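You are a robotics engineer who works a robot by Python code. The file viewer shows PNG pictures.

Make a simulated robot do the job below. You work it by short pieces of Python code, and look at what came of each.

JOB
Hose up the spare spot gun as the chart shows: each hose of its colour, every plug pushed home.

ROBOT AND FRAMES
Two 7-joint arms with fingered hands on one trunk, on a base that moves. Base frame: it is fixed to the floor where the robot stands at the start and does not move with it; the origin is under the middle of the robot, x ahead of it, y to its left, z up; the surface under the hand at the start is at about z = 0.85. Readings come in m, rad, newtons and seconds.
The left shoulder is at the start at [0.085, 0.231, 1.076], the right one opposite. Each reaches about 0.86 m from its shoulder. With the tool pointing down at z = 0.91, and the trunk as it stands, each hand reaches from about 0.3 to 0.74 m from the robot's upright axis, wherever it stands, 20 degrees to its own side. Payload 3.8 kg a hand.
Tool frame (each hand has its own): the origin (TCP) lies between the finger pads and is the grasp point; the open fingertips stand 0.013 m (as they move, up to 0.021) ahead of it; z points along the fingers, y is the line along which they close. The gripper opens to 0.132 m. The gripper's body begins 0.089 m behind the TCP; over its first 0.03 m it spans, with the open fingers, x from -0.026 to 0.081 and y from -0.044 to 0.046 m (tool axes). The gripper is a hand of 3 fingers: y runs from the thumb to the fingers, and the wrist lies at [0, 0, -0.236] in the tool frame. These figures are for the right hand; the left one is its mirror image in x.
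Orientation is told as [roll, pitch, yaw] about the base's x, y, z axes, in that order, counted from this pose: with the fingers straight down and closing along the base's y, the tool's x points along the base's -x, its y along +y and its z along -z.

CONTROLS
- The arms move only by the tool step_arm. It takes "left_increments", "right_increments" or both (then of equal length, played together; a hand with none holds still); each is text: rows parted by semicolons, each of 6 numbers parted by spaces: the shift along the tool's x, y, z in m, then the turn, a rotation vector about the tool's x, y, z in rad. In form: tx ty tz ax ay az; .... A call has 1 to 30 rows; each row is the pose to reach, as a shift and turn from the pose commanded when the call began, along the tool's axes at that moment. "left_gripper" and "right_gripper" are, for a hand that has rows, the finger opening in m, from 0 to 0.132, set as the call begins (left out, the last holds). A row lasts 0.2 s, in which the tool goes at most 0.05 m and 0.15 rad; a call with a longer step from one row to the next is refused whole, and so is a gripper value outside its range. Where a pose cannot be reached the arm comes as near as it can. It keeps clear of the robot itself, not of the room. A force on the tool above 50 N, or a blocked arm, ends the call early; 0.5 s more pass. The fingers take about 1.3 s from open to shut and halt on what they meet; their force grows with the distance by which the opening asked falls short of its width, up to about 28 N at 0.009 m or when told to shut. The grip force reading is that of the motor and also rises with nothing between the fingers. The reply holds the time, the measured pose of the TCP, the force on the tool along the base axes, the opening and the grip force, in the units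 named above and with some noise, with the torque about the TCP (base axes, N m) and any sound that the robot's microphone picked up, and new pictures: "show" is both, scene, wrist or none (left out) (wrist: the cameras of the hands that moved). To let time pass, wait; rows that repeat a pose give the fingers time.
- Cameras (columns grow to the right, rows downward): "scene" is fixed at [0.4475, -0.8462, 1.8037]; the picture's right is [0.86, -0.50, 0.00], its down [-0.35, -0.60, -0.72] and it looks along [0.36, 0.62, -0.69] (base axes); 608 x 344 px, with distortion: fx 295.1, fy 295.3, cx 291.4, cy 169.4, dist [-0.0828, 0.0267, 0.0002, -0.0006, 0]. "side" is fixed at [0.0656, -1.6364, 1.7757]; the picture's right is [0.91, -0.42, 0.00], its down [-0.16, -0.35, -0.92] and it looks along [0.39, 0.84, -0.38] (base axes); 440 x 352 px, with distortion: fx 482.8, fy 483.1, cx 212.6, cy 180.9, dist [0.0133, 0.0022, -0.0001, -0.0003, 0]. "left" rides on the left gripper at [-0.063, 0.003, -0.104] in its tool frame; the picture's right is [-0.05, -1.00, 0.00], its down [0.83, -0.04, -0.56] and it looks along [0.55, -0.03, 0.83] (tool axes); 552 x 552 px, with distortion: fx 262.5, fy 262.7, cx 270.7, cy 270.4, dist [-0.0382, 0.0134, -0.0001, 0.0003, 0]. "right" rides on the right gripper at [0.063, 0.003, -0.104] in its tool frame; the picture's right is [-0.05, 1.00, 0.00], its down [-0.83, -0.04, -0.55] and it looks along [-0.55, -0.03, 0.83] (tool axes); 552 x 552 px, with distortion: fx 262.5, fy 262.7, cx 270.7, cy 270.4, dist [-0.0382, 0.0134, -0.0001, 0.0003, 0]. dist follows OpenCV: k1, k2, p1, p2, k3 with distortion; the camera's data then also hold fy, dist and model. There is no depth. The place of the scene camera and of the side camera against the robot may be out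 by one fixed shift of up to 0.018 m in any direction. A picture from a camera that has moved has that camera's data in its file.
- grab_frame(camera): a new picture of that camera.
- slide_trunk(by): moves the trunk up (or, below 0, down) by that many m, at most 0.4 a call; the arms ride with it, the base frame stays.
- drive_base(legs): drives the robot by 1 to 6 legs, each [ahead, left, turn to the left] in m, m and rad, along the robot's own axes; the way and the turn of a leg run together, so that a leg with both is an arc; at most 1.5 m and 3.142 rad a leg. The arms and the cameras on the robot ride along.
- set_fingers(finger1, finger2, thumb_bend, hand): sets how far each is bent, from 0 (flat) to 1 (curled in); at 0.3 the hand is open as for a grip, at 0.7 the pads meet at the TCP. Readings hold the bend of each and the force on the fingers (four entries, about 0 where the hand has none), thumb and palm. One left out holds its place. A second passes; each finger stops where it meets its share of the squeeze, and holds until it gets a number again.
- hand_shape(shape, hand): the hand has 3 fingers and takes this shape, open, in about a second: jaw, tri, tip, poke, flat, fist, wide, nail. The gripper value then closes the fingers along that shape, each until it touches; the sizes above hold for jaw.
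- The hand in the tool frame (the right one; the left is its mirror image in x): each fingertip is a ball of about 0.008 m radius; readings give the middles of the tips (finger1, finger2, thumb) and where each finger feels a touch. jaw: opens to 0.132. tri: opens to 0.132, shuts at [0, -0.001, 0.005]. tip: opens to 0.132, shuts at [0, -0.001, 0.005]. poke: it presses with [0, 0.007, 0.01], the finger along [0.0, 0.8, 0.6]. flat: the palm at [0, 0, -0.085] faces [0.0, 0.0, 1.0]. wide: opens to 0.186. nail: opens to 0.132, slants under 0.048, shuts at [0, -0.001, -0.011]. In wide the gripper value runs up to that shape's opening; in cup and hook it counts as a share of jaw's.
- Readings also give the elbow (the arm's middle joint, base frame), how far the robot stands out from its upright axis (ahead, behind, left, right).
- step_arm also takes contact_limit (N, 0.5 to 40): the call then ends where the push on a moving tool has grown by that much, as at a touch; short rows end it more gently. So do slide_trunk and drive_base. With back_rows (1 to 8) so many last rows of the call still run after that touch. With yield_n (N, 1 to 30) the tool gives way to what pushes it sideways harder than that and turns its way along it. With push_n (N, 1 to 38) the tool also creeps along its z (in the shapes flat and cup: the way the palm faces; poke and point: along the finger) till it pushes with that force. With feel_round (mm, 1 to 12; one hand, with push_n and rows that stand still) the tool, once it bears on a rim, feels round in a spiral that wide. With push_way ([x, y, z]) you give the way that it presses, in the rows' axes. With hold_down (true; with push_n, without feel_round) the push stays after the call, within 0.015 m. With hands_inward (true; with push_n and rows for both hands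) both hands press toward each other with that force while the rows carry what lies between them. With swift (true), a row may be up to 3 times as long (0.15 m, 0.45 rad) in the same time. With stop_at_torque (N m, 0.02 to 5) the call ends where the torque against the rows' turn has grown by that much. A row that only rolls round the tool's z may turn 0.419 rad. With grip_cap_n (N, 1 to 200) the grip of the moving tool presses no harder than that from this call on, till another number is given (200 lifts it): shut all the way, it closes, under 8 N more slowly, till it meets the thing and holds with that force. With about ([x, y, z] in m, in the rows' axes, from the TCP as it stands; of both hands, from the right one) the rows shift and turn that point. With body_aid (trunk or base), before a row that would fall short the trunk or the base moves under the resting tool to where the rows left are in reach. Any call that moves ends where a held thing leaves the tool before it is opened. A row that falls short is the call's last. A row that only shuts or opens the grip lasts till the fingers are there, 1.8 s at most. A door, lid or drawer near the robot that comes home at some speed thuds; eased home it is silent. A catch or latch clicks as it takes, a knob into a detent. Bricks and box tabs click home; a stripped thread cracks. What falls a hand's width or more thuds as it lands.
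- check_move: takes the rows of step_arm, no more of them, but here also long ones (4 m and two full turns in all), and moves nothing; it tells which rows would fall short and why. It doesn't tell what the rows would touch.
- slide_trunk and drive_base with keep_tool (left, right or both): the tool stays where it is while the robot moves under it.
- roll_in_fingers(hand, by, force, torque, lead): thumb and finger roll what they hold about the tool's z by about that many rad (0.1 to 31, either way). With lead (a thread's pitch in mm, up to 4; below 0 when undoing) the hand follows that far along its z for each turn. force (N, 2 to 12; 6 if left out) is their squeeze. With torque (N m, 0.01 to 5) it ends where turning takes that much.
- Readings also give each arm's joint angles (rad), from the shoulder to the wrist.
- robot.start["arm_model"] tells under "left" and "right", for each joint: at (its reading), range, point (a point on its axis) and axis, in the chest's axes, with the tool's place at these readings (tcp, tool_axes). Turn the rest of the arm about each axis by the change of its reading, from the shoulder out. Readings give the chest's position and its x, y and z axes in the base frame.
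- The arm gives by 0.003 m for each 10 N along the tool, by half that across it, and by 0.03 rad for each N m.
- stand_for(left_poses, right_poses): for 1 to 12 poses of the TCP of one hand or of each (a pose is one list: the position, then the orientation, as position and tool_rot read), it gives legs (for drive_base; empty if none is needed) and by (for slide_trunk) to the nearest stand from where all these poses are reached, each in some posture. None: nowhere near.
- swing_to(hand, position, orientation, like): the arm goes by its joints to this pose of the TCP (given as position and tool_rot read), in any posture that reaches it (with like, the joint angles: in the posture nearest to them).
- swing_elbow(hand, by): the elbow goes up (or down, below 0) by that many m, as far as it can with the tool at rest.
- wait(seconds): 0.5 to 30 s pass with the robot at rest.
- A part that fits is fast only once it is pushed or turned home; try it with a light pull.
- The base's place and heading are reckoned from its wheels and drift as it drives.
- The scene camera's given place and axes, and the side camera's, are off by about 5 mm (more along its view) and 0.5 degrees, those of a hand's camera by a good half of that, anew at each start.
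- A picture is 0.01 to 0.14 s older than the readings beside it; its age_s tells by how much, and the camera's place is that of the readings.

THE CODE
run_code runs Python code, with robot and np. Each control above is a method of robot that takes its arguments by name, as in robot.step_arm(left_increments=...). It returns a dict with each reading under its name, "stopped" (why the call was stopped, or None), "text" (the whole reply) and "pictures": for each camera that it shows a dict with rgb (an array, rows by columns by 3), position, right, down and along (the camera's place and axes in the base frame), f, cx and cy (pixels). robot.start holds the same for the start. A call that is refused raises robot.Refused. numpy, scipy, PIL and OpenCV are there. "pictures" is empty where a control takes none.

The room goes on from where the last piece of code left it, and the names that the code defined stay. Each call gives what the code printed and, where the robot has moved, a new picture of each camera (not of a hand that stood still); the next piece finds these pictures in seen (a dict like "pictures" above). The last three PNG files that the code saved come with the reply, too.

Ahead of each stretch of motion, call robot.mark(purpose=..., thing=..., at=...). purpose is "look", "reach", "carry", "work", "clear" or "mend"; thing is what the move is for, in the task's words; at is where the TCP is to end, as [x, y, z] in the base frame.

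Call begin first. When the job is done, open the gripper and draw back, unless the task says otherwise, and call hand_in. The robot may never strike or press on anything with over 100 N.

Request:
begin()

```text
The code runs in /workdir/runs/start0.
time: 0.0
left_position: [0.37, 0.048, 1.2395]
left_tool_rot: [-0.003, -0.002, 0.001]
left_wrist_force: [0.0, -0.3, 0.3]
left_wrist_torque: [-0.01, 0.01, 0.0]
left_width: 0.1319
left_gripper_force: 0.1
left_shape: jaw
left_bend: [0.3, 0.3, 0.3]
left_finger forces: [0.0, 0.1, 0.0, 0.0, 0.0, 0.1]
left_fingertips: [[-0.0121, 0.0741, 0.0046], [0.0125, 0.0736, 0.006], [-0.0001, -0.0747, 0.0031]]
left_joint angles: [2.96, 0.876, -1.45, 1.339, -0.721, 2.011, -0.279]
left_elbow: [0.2802, 0.2943, 1.3286]
right_position: [0.3516, -0.2641, 0.9876]
right_tool_rot: [0.0, -0.002, 0.001]
right_wrist_force: [-0.2, -0.4, -0.1]
right_wrist_torque: [0.02, 0.01, 0.0]
right_width: 0.1319
right_gripper_force: 0.1
right_shape: jaw
right_bend: [0.3, 0.3, 0.3]
right_finger forces: [0.0, 0.0, 0.0, 0.1, 0.1, 0.1]
right_fingertips: [[0.0132, 0.0739, 0.0047], [-0.0119, 0.0738, 0.0054], [-0.0005, -0.0753, 0.0034]]
right_joint angles: [0.243, 2.194, 0.688, 2.189, 2.234, -1.504, -0.616]
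right_elbow: [0.16, -0.4919, 1.2245]
trunk travel left (down, up): [-0.355, 0.127]
robot x, y, heading: [0.0022, -0.0023, 0.005]
stands out: [0.456, 0.28, 0.359, 0.569]
chest position: [0.0447, 0.0003, 1.0533]
chest axes: [[0.8773, 0.0, -0.48], [0.0, 1.0, 0.0], [0.48, 0.0, 0.8773]]
at 0 s; pictures: scene, right, left, side
```

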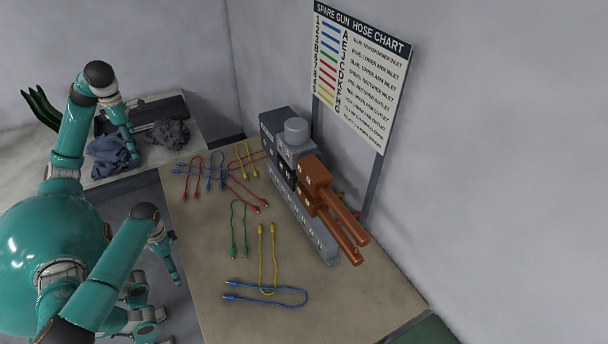

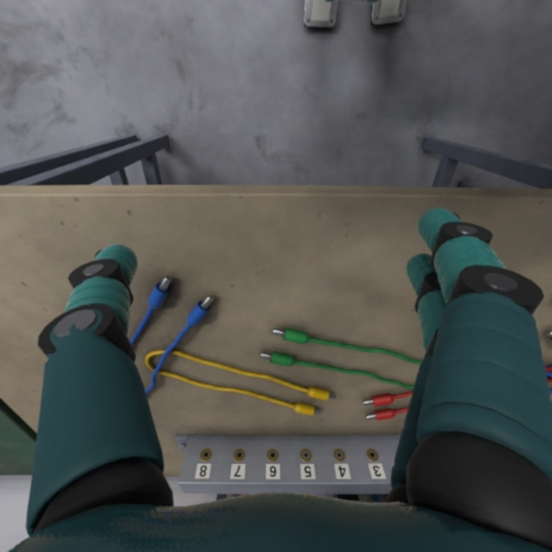

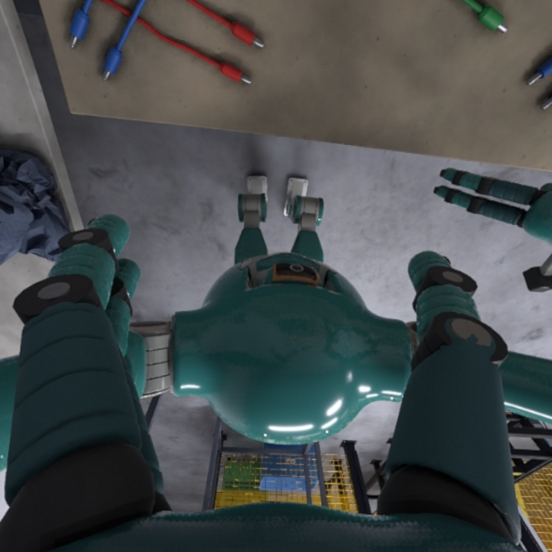

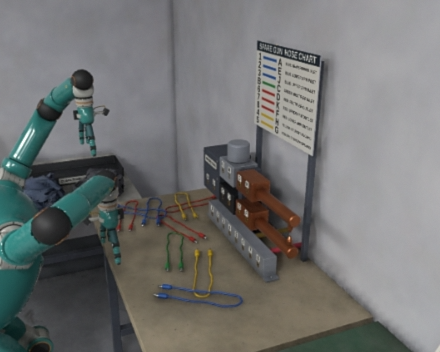

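```python
from PIL import Image
import cv2, os
print(os.getcwd())
S=robot.start
print(S.keys())
for k,v in S['pictures'].items():
    print(k,{a:(b if a!='rgb' else b.shape) for a,b in v.items()})
print(S['arm_model'])
def up(img,box,s,name):
    x0,y0,x1,y1=box
    im=Image.fromarray(img[y0:y1,x0:x1]).resize(((x1-x0)*s,(y1-y0)*s),Image.LANCZOS); im.save(name); return im
P=S['pictures']
up(P['scene']['rgb'],(295,0,425,170),7,'chart.png')
up(P['scene']['rgb'],(150,90,390,320),5,'bench.png')
up(P['side']['rgb'],(100,30,340,330),4,'side.png')
```

```text
/workdir/runs/start0
dict_keys(['stopped', 'text', 'time', 'left_position', 'left_tool_rot', 'left_wrist_force', 'left_wrist_torque', 'left_width', 'left_gripper_force', 'left_shape', 'left_bend', 'left_finger forces', 'left_fingertips', 'left_joint angles', 'left_elbow', 'right_position', 'right_tool_rot', 'right_wrist_force', 'right_wrist_torque', 'right_width', 'right_gripper_force', 'right_shape', 'right_bend', 'right_finger forces', 'right_fingertips', 'right_joint angles', 'right_elbow', 'trunk travel left (down, up)', 'robot x, y, heading', 'stands out', 'chest position', 'chest axes', 'pictures', 'arm_model'])
scene {'position': array([ 0.4475, -0.8462,  1.8037]), 'right': array([ 0.8648, -0.5021,  0.    ]), 'down': array([-0.3477, -0.5988, -0.7215]), 'along': array([ 0.3623,  0.624 , -0.6924]), 'f': 295.1, 'cx': 291.4, 'cy': 169.4, 'fy': 295.3, 'dist': array([-0.0828,  0.0267,  0.0002, -0.0006,  0.    ]), 'model': 'radial', 'age_s': 0.08, 'rgb': (344, 608, 3)}
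right {'position': array([ 0.2893, -0.2603,  1.0916]), 'right': array([ 0.0514,  0.9986, -0.0013]), 'down': array([ 0.83  , -0.0421,  0.5563]), 'along': array([ 0.5555, -0.0297, -0.831 ]), 'f': 262.5, 'cx': 270.7, 'cy': 270.4, 'fy': 262.7, 'dist': array([-0.0382,  0.0134, -0.0001,  0.0003,  0.    ]), 'model': 'radial', 'age_s': 0.023, 'rgb': (552, 552, 3)}
left {'position': array([0.432 , 0.0497, 1.3437]), 'right': array([ 5.110e-02, -9.986e-01,  6.000e-04]), 'down': array([-0.8317, -0.0423,  0.5535]), 'along': array([-0.5528, -0.0288, -0.8328]), 'f': 262.5, 'cx': 270.7, 'cy': 270.4, 'fy': 262.7, 'dist': array([-0.0382,  0.0134, -0.0001,  0.0003,  0.    ]), 'model': 'radial', 'age_s': 0.017, 'rgb': (552, 552, 3)}
side {'position': array([ 0.0656, -1.6364,  1.7757]), 'right': array([ 0.9062, -0.4228,  0.    ]), 'down': array([-0.1619, -0.3471, -0.9237]), 'along': array([ 0.3905,  0.8371, -0.383 ]), 'f': 482.8, 'cx': 212.6, 'cy': 180.9, 'fy': 483.1, 'dist': array([ 0.0133,  0.0022, -0.0001, -0.0003,  0.    ]), 'model': 'radial', 'age_s': 0.037, 'rgb': (352, 440, 3)}
{'left': {'at': [2.96008, 0.87633, -1.4495, 1.33832, -0.721, 2.00992, -0.27978], 'range': [[-1.15192, 2.96706], [-0.40143, 2.56563], [-2.56563, 2.56563], [0.03491, 2.51327], [-2.86234, 2.86234], [-2.00713, 2.00713], [-3.00197, 3.00197]], 'point': [[0.02, 0.1739, 0.0], [0.0237, 0.2309, 0.0387], [0.0383, 0.2577, 0.1304], [0.0719, 0.2918, 0.353], [0.0777, 0.2236, 0.4254], [0.0806, 0.0476, 0.5254], [0.1071, 0.0476, 0.4772]], 'axis': [[0.0, -0.9553, -0.2955], [-0.9836, -0.0534, 0.1725], [-0.1514, -0.2769, -0.9489], [0.9882, -0.0631, -0.1393], [-0.0142, 0.8693, -0.4941], [0.8428, 0.2763, 0.4619], [-0.4809, 0.0014, 0.8768]], 'slides': [False, False, False, False, False, False, False], 'tcp': [0.1943, 0.0473, 0.3182],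 'tool_axes': [[-0.8768, -0.0001, -0.4809], [0.0006, 1.0, -0.0013], [0.4809, -0.0014, -0.8768]]}, 'right': {'at': [0.24312, 2.19336, 0.68679, 2.18899, 2.23472, -1.50378, -0.61575], 'range': [[-1.15192, 2.96706], [-0.40143, 2.56563], [-2.56563, 2.56563], [0.03491, 2.51327], [-2.86234, 2.86234], [-2.00713, 2.00713], [-3.00197, 3.00197]], 'point': [[0.02, -0.1739, 0.0], [0.0249, -0.2427, 0.0006], [0.0175, -0.3216, 0.0561], [0.0182, -0.4931, 0.2057], [0.078, -0.428, 0.2519], [0.1868, -0.2632, 0.2961], [0.2133, -0.2633, 0.2478]], 'axis': [[0.0, -0.9553, 0.2955], [-0.9706, -0.0712, -0.2301], [-0.0763, -0.8152, 0.5742], [-0.792, 0.3994, 0.4617], [0.5378, 0.8143, 0.2182], [0.7156, -0.5778, 0.3926], [0.4808, -0.0003, -0.8768]], 'slides': [False, False, False, False, False, False, False], 'tcp': [0.3005, -0.2633, 0.0888], 'tool_axes': [[-0.8768, 0.0002, -0.4808], [0.0003, 1.0, -0.0002], [0.4808, -0.0003, -0.8768]]}}
at 0 s; pictures: chart.png, bench.png, side.png
```

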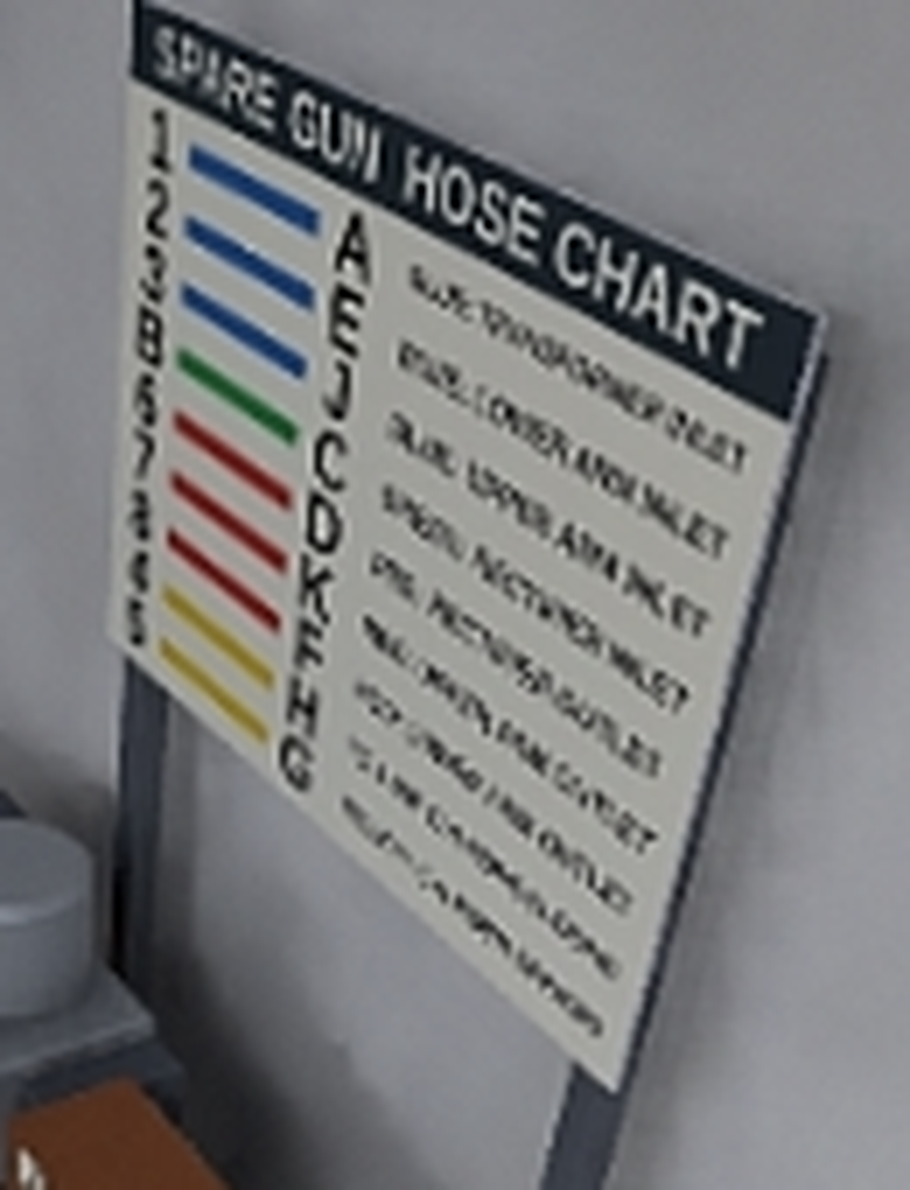

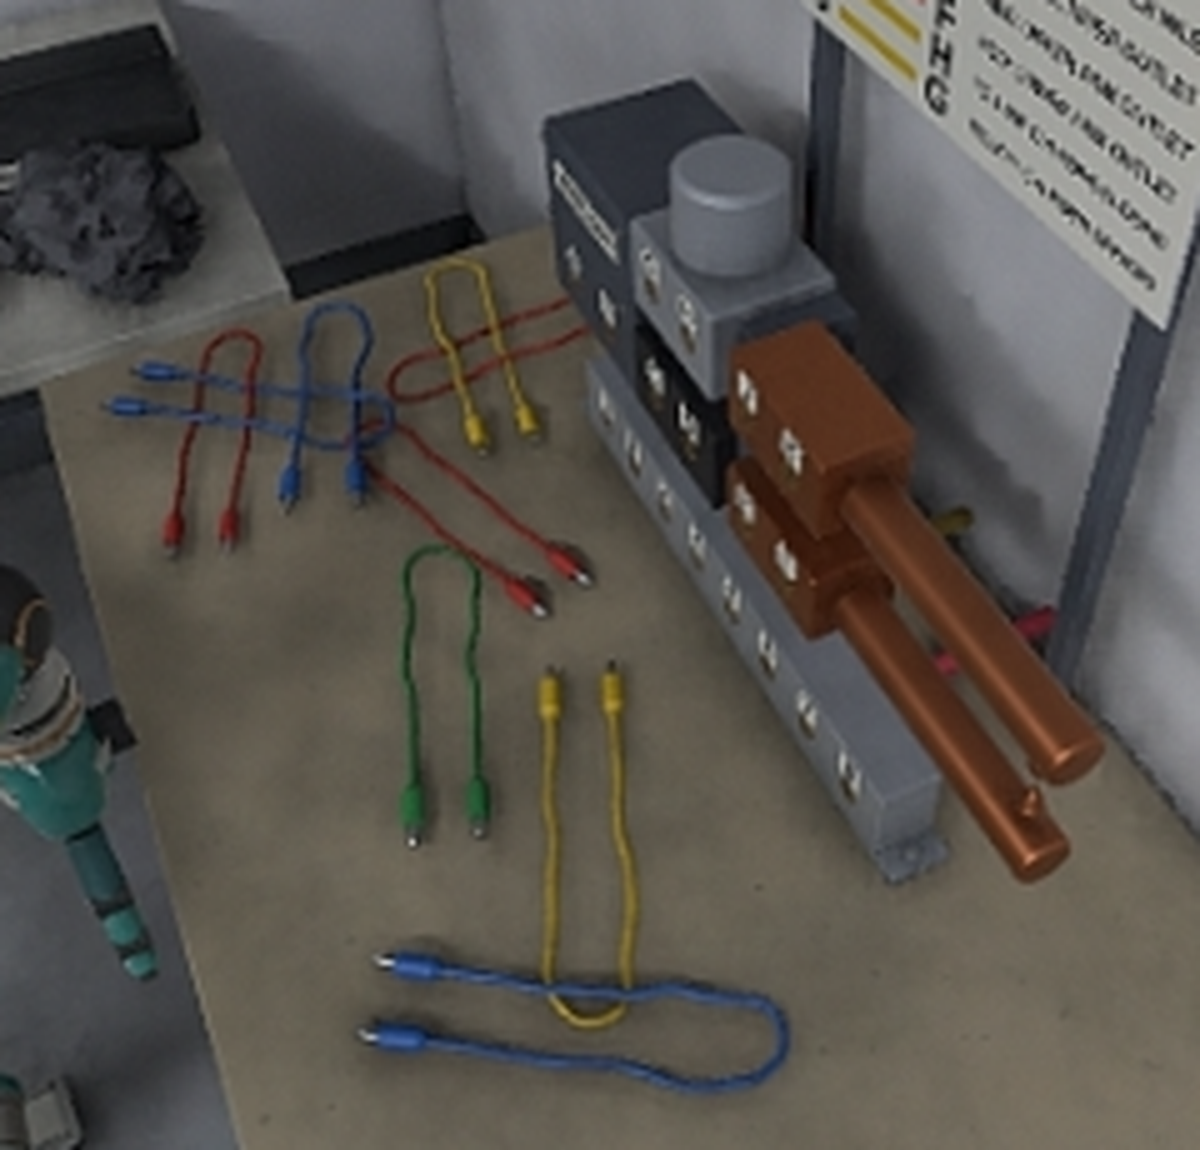

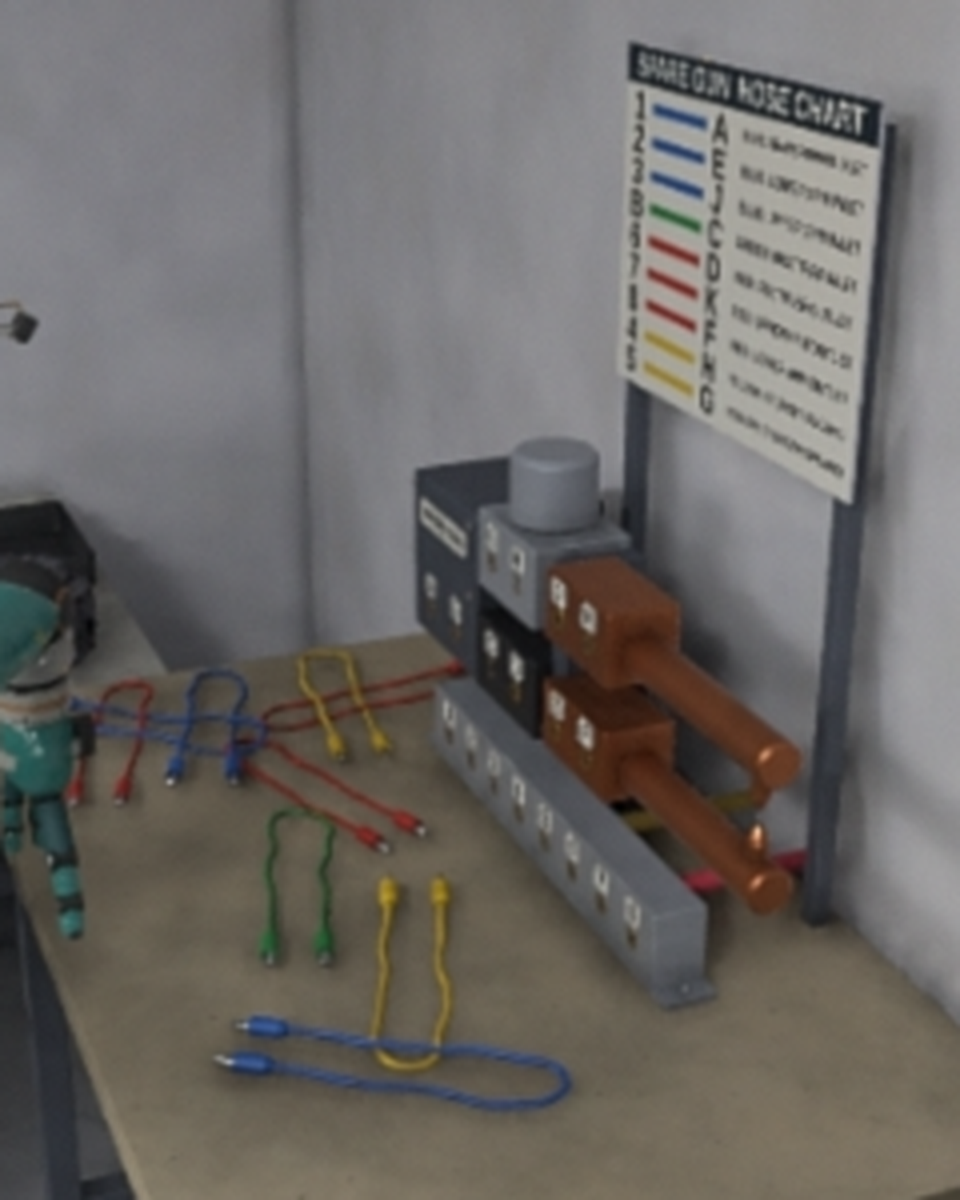

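```python
from scipy.spatial.transform import Rotation as Rot
np.set_printoptions(precision=4,suppress=True,linewidth=160)
def avg(cam,n=8):
    fr=[robot.grab_frame(camera=cam) for _ in range(n)]
    ps=[f['pictures'][cam] for f in fr]
    p=dict(ps[-1]); p['rgb']=np.mean([q['rgb'].astype(float) for q in ps],0).round().astype(np.uint8)
    for k in ['position','right','down','along']:
        p[k]=np.mean([q[k] for q in ps],0)
    return p
def Kd(p):
    return np.array([[p['f'],0,p['cx']],[0,p['fy'],p['cy']],[0,0,1.]]),np.array(p['dist'],float)
def Rc(p): return np.array([p['right'],p['down'],p['along']]).T
def ray(p,uv):
    K,d=Kd(p)
    n=cv2.undistortPointsIter(np.array([[uv]],float),K,d,None,None,(cv2.TERM_CRITERIA_COUNT|cv2.TERM_CRITERIA_EPS,50,1e-9))[0,0]
    v=Rc(p)@np.array([n[0],n[1],1.]); return v/np.linalg.norm(v)
def proj(p,X):
    K,d=Kd(p); X=np.atleast_2d(np.array(X,float))
    c=(X-p['position'])@Rc(p)
    return cv2.projectPoints(c.reshape(-1,1,3),np.zeros(3),np.zeros(3),K,d)[0].reshape(-1,2)
def onpl(p,uv,val,ax=2):
    v=ray(p,uv); t=(val-p['position'][ax])/v[ax]; return p['position']+t*v
def tri(obs):
    A=np.zeros((3,3));b=np.zeros(3)
    for p,uv in obs:
        v=ray(p,uv);M=np.eye(3)-np.outer(v,v);A+=M;b+=M@p['position']
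    X=np.linalg.solve(A,b)
    return X,[np.round(proj(p,X)[0]-uv,1) for p,uv in obs]
from PIL import ImageDraw
def zoom(p,box,s,name,step=10,marks=None,gain=1.0):
    img=p['rgb'] if isinstance(p,dict) else p
    x0,y0,x1,y1=[int(v) for v in box]
    x0=max(x0,0);y0=max(y0,0);x1=min(x1,img.shape[1]);y1=min(y1,img.shape[0])
    sub=np.clip(img[y0:y1,x0:x1].astype(float)*gain,0,255).astype(np.uint8)
    im=Image.fromarray(sub).resize(((x1-x0)*s,(y1-y0)*s),Image.BICUBIC); d=ImageDraw.Draw(im)
    if step:
        for x in range((x0//step+1)*step,x1,step):
            X=(x-x0+.5)*s; d.line([X,0,X,8],fill=(255,255,0)); d.text((X-8,9),str(x),fill=(255,255,0))
        for y in range((y0//step+1)*step,y1,step):
            Y=(y-y0+.5)*s; d.line([0,Y,8,Y],fill=(255,255,0)); d.text((9,Y-5),str(y),fill=(255,255,0))
    if marks is not None:
        for m in marks:
            X=(m[0]-x0+.5)*s;Y=(m[1]-y0+.5)*s
            d.line([X-5,Y,X+5,Y],fill=(255,0,255));d.line([X,Y-5,X,Y+5],fill=(255,0,255))
    if name: im.save(name)
    return im
f=robot.grab_frame(camera='scene'); print(f.keys())
A0={c:avg(c) for c in ['scene','side','right','left']}
zoom(A0['scene'],(250,100,380,280),7,'a.png',gain=1.3)
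zoom(A0['side'],(195,130,315,290),7,'b.png',gain=1.3)
zoom(A0['right'],(130,260,430,500),4,'c.png',step=20)
```

```text
dict_keys(['stopped', 'text', 'taken', 'pictures'])
at 0 s; pictures: a.png, b.png, c.png
```

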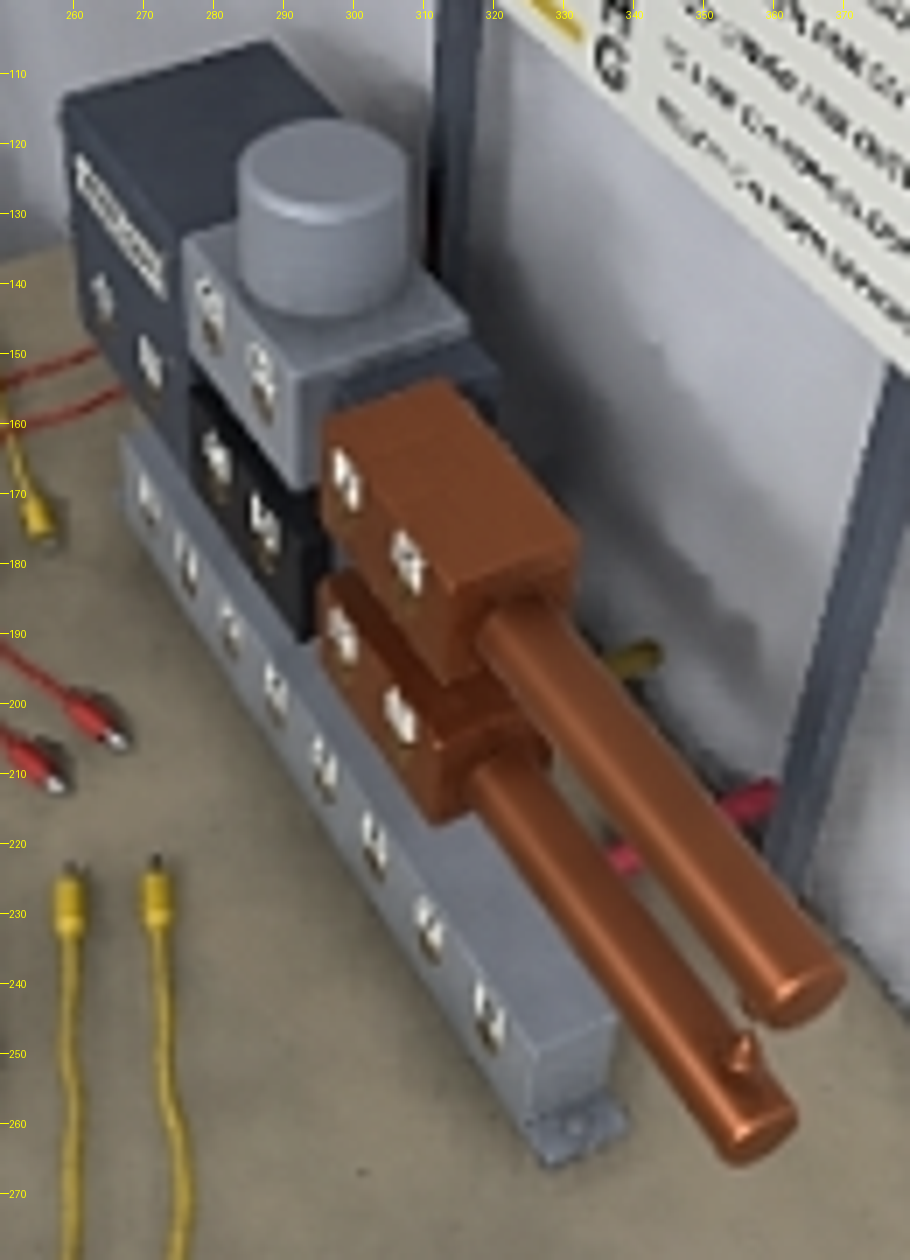

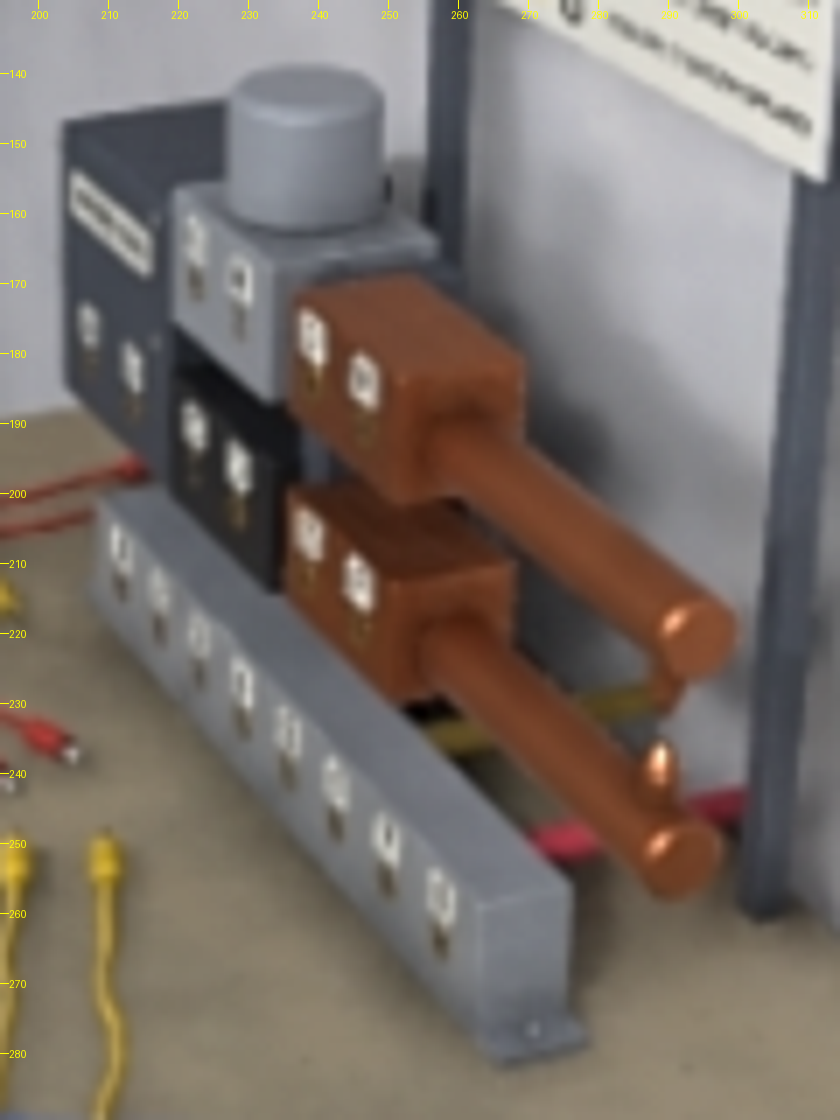

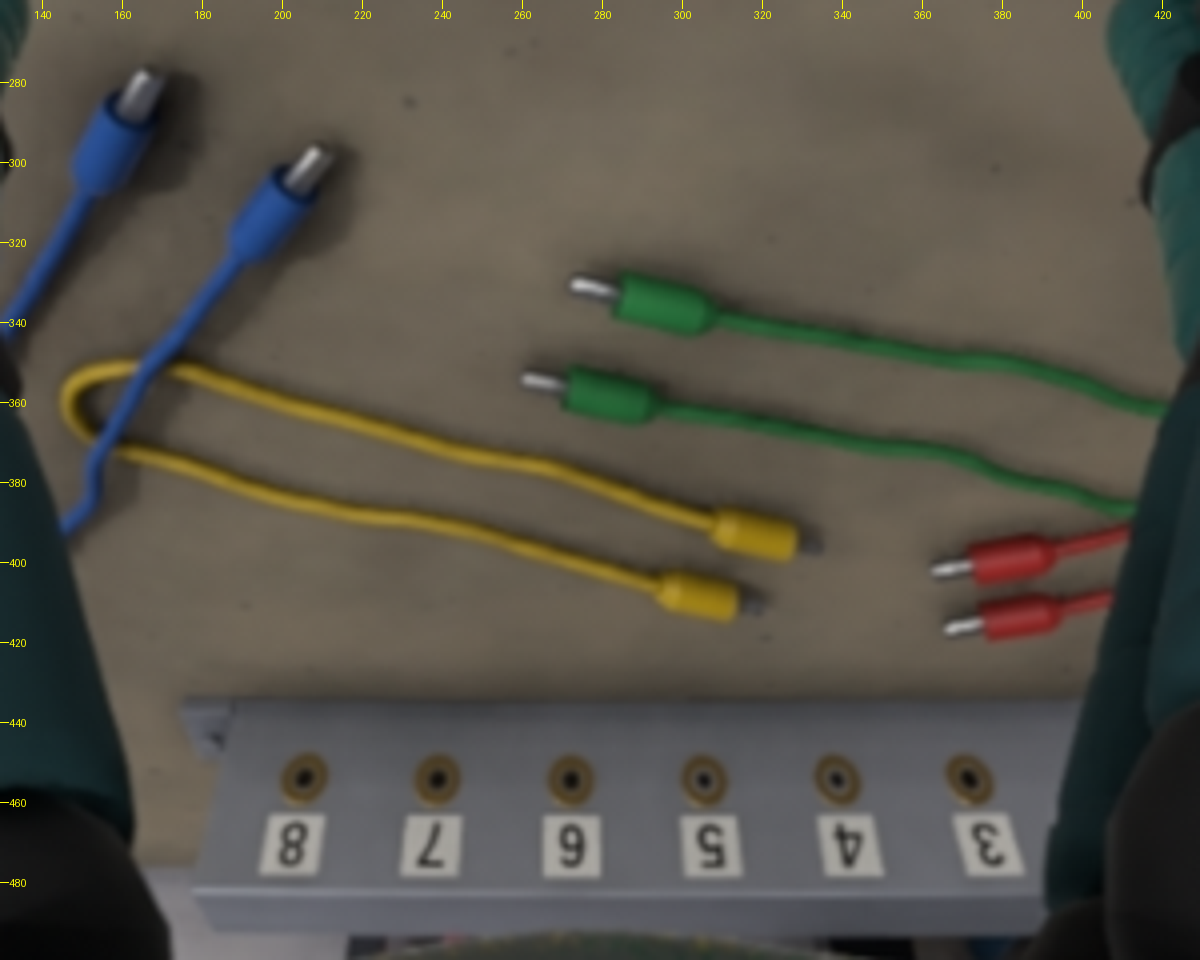

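```python
sc,sd,rt,lf=A0['scene'],A0['side'],A0['right'],A0['left']
socR={8:(205,453.5),7:(238.5,453.8),6:(271.7,454),5:(305,454),4:(338.4,453.8),3:(371.2,453.7)}
socS={8:(319.2,247.5),7:(311,235.5),6:(303.3,224),5:(296,212.5),4:(289,202),3:(282.5,192)}
socD={8:(257.3,264),7:(249.5,255.5),6:(242.3,247.5),5:(235.5,240),4:(229,233),3:(223,226)}
for k in socR: print(k,*tri([(rt,socR[k]),(sc,socS[k]),(sd,socD[k])]))
# gun sockets from scene+side
for n,a,b in [('A',(264.5,145.5),(207.3,181)),('B',(271.3,155.5),(213.5,187.3)),('tl',(279.8,146.8),(222.2,170)),('tr',(287.2,156.7),(228.5,175.5)),('C',(281,169.5),(222,196)),('D',(288,180),(228.3,202.5)),('J',(299.5,172),(239,184)),('K',(308.2,184.5),(246.5,190.3)),('E',(299,195),(238.5,212)),('F',(307.3,207),(245.7,219))]:
    print(n,*tri([(sc,a),(sd,b)]))
def ortho(p,z,xr,yr,res=0.001):
    xs=np.arange(xr[1],xr[0],-res); ys=np.arange(yr[1],yr[0],-res)
    Y,X=np.meshgrid(ys,xs); Pn=np.stack([X,Y,np.full_like(X,z)],-1).reshape(-1,3)
    uv=proj(p,Pn).reshape(X.shape+(2,)).astype(np.float32)
    c=((Pn-p['position'])@Rc(p)); ok=(c[:,2]>0.01)&(np.hypot(c[:,0],c[:,1])<1.7*c[:,2])
    im=cv2.remap(p['rgb'],uv[...,0],uv[...,1],cv2.INTER_CUBIC); im[~ok.reshape(X.shape)]=0
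    im=Image.fromarray(im); d=ImageDraw.Draw(im)
    for x in np.arange(np.ceil(xr[0]/.05)*.05,xr[1],.05):
        r=(xr[1]-x)/res; d.line([0,r,10,r],fill=(255,255,0)); d.text((12,r-5),'%.2f'%x,fill=(255,255,0))
    for y in np.arange(np.ceil(yr[0]/.05)*.05,yr[1],.05):
        r=(yr[1]-y)/res; d.line([r,0,r,10],fill=(255,255,0)); d.text((r-10,12),'%.2f'%y,fill=(255,255,0))
    for x in np.arange(np.ceil(xr[0]/.05)*.05,xr[1],.05):
        for y in np.arange(np.ceil(yr[0]/.05)*.05,yr[1],.05):
            d.ellipse([(yr[1]-y)/res-1,(xr[1]-x)/res-1,(yr[1]-y)/res+1,(xr[1]-x)/res+1],fill=(255,255,255))
    return im
ortho(sc,0.855,(0.25,0.95),(-0.7,0.6)).save('a.png')
ortho(sd,0.855,(0.25,0.95),(-0.7,0.6)).save('b.png')
ortho(rt,0.855,(0.25,0.95),(-0.7,0.6)).save('c.png')
```

```text
8 [ 0.812  -0.4098  0.8825] [array([-1.5, -4.6]), array([-0.8, -0.2]), array([ 1.2, -2.1])]
7 [ 0.8146 -0.3504  0.8823] [array([-2.4, -4.9]), array([-1. , -0.7]), array([ 1.2, -1.8])]
6 [ 0.8173 -0.2914  0.8824] [array([-3., -5.]), array([-1.1, -0.9]), array([ 1.1, -1.7])]
5 [ 0.8206 -0.2313  0.8825] [array([-3. , -4.9]), array([-1.1, -0.6]), array([ 1.1, -1.8])]
4 [ 0.8232 -0.1714  0.8825] [array([-3.4, -5. ]), array([-1. , -0.5]), array([ 1. , -1.8])]
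3 [ 0.8259 -0.1123  0.8835] [array([-3.4, -4.6]), array([-1. , -0.4]), array([ 0.9, -1.7])]
A [0.8396 0.0669 0.9994] [array([-0.8,  0. ]), array([0.8, 0. ])]
B [ 0.8339 -0.0074  1.0008] [array([-0.9,  0. ]), array([0.9, 0. ])]
tl [ 0.833  -0.0883  1.1049] [array([-1.1,  0.1]), array([ 1., -0.])]
tr [ 0.8282 -0.1519  1.1063] [array([-1.2,  0.1]), array([ 1.1, -0.1])]
C [ 0.8269 -0.1022  1.0024] [array([-1.2,  0.1]), array([ 1.2, -0. ])]
D [ 0.8221 -0.1662  1.0027] [array([-1.2,  0.1]), array([ 1.2, -0.1])]
J [ 0.825  -0.2417  1.1071] [array([-1.3,  0.2]), array([ 1.2, -0.1])]
K [ 0.8182 -0.308   1.1102] [array([-1.2,  0.2]), array([ 1.1, -0.2])]
E [ 0.8205 -0.2501  1.0008] [array([-1.1,  0.1]), array([ 1.1, -0.1])]
F [ 0.8158 -0.3132  1.0027] [array([-1.2,  0.2]), array([ 1.2, -0.1])]
at 0 s; pictures: a.png, b.png, c.png
```

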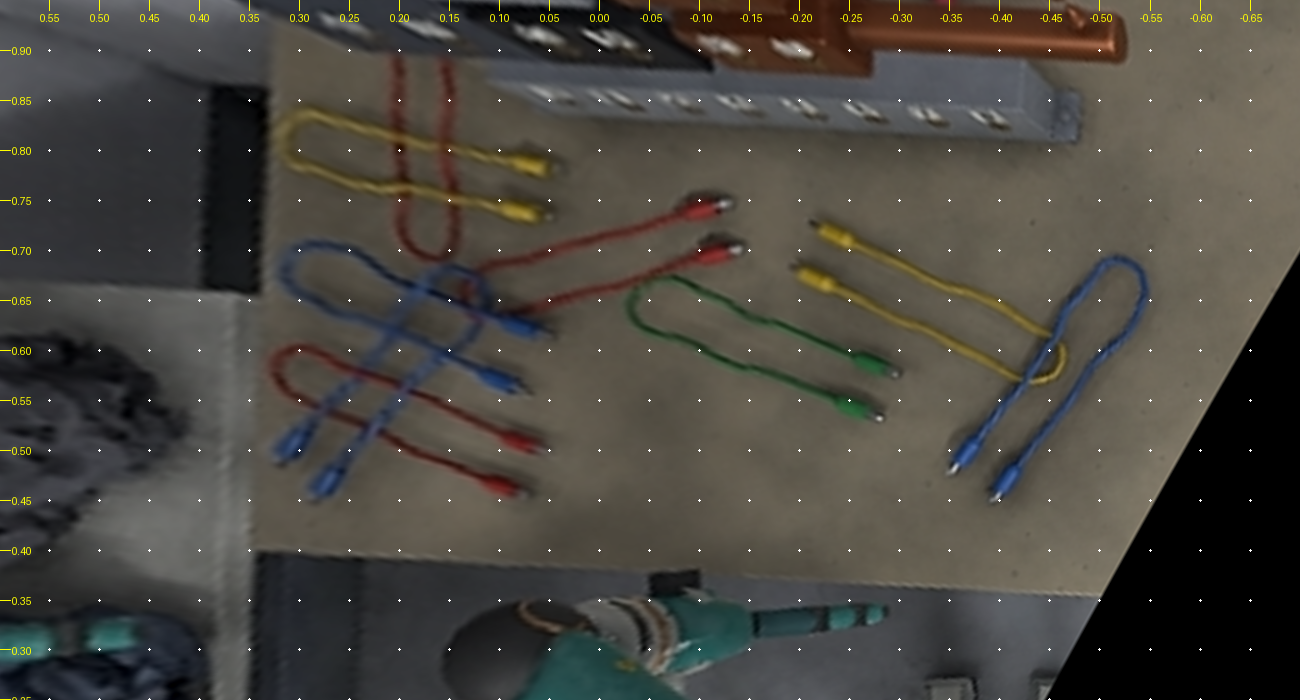

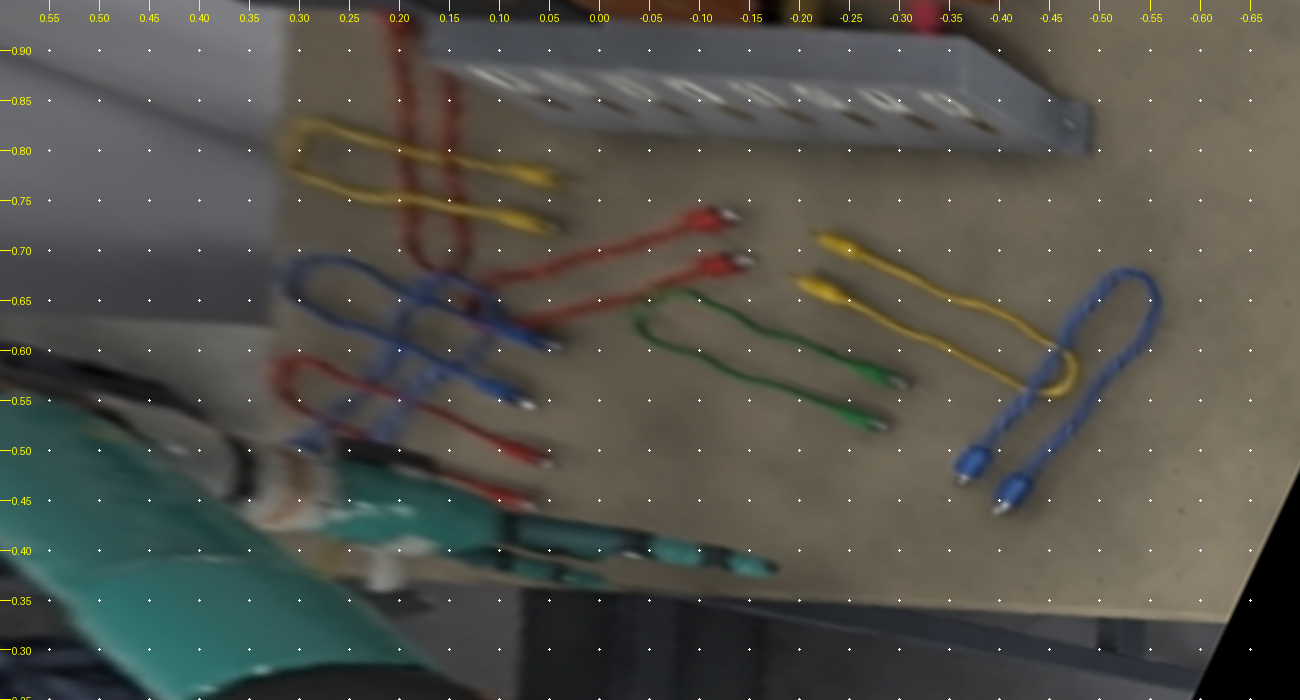

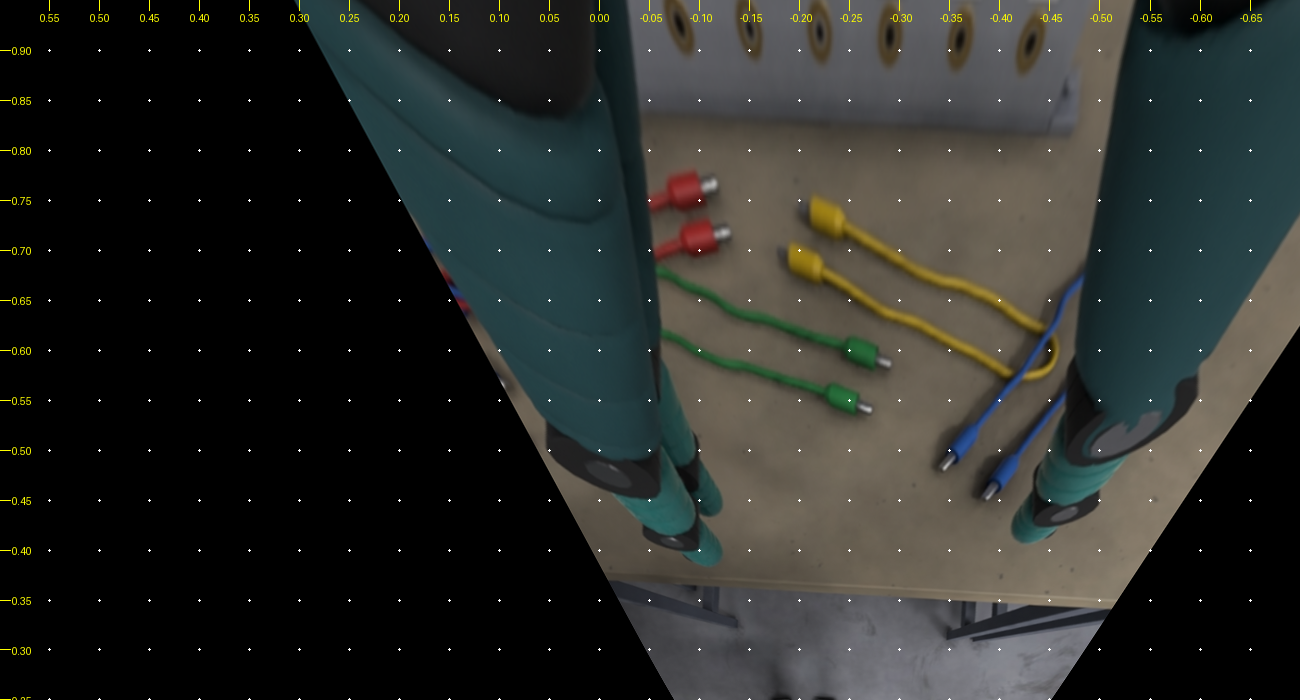

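```python
import time
AM=S['arm_model']
def rotm(a,t):
    a=a/np.linalg.norm(a);K=np.array([[0,-a[2],a[1]],[a[2],0,-a[0]],[-a[1],a[0],0]]);return np.eye(3)+np.sin(t)*K+(1-np.cos(t))*K@K
MD={h:{k:np.array(AM[h][k],float) for k in ['at','range','point','axis','tcp','tool_axes']} for h in ['left','right']}
def fk(h,q,chest,full=False):
    m=MD[h];cp,cR=chest
    R=cR.copy();t=cp.copy();pts=[];axs=[]
    for i in range(7):
        p=R@m['point'][i]+t;a=R@m['axis'][i];pts.append(p);axs.append(a/np.linalg.norm(a))
        Q=rotm(a,q[i]-m['at'][i]);R=Q@R;t=Q@(t-p)+p
    P=R@m['tcp']+t;T=R@m['tool_axes'].T
    return (P,T,np.array(pts),np.array(axs)) if full else (P,T)
def chest_of(r): return np.array(r['chest position']),np.array(r['chest axes']).T
R0=np.diag([-1.,1,-1])
def rpy2R(e): return Rot.from_euler('xyz',e).as_matrix()@R0
def R2rpy(R): return Rot.from_matrix(R@R0.T).as_euler('xyz')
for h in ['left','right']:
    P_,T_,pts,axs=fk(h,S[h+'_joint angles'],chest_of(S),True);print(P_,R2rpy(T_));print(pts)
def ik(h,P,T,chest,q0,it=80,pull=None):
    m=MD[h];q=np.array(q0,float);lo=m['range'][:,0]+.03;hi=m['range'][:,1]-.03
    for k in range(it):
        p,R,pts,axs=fk(h,q,chest,True)
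        e=np.r_[P-p,0.3*Rot.from_matrix(T@R.T).as_rotvec()]
        if np.linalg.norm(e)<2e-4: break
        J=np.vstack([np.cross(axs,p-pts).T,0.3*axs.T])
        free=np.ones(7,bool)
        for _ in range(3):
            Jf=J*free;dq=Jf.T@np.linalg.solve(Jf@Jf.T+1e-4*np.eye(6),e)
            bad=((q<=lo+1e-6)&(dq<0))|((q>=hi-1e-6)&(dq>0))
            if not bad.any():break
            free&=~bad
        n=np.abs(dq).max()
        if n>.3:dq*=.3/n
        q=np.clip(q+dq,lo,hi)
    return q,np.linalg.norm(e)
def gripR(h,psi,th):
    # plug points along heading psi; hand leans back by th; camera behind the plug
    d=np.array([np.cos(psi),np.sin(psi),0]);u=np.array([0,0,1.])
    z=np.sin(th)*d-np.cos(th)*u; x=-np.cos(th)*d-np.sin(th)*u
    if h=='left': x=-x
    return np.array([x,np.cross(z,x),z]).T
th=np.radians(15)
def pose(h,p,psi): return list(p)+list(R2rpy(gripR(h,np.radians(psi),th)))
rp=[pose('right',(0.80,-0.41,0.89),-2.7),pose('right',(0.81,-0.11,0.89),-2.7),pose('right',(0.80,-0.31,1.11),-2.7),pose('right',(0.81,-0.09,1.11),-2.7),pose('right',(0.5,-0.36,0.865),145),pose('right',(0.555,-0.245,0.865),-112)]
lp=[pose('left',(0.82,0.07,1.0),-2.7),pose('left',(0.82,0.01,0.89),-2.7),pose('left',(0.81,-0.11,0.89),-2.7),pose('left',(0.92,0.17,0.865),0),pose('left',(0.47,0.10,0.865),-110),pose('left',(0.5,0.3,0.865),140)]
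print(robot.stand_for(right_poses=rp)['text'])
print(robot.stand_for(left_poses=lp)['text'])
print(robot.stand_for(left_poses=lp,right_poses=rp)['text'])
zoom(lf,(0,0,552,552),2,'a.png',step=50,gain=1.2)
zoom(sc,(0,40,260,344),4,'b.png',step=20,gain=1.2)
zoom(sd,(0,50,220,352),4,'c.png',step=20,gain=1.2)
```

```text
[0.3678 0.0478 1.2389] [ 0.0007 -0.0005  0.0007]
[[0.0622 0.1742 1.0437]
 [0.0841 0.2312 1.0759]
 [0.1409 0.258  1.1493]
 [0.2773 0.292  1.3285]
 [0.3171 0.2237 1.3891]
 [0.3676 0.0476 1.4752]
 [0.3677 0.0477 1.4202]]
[ 0.3511 -0.2629  0.9872] [-0.0013 -0.0023  0.0009]
[[ 0.0622 -0.1736  1.0437]
 [ 0.0668 -0.2424  1.0419]
 [ 0.087  -0.3213  1.0942]
 [ 0.1594 -0.4927  1.2252]
 [ 0.234  -0.4275  1.2371]
 [ 0.3506 -0.2626  1.2237]
 [ 0.3507 -0.2628  1.1686]]
legs: [[0.3, 0.0, 0.0]]
by: 0.1
legs: [[0.15, -0.075, 0.0], [0.0, 0.0, -0.262]]
by: -0.1
legs: None
by: None
at 0 s; pictures: scene, side, a.png, b.png, c.png
```

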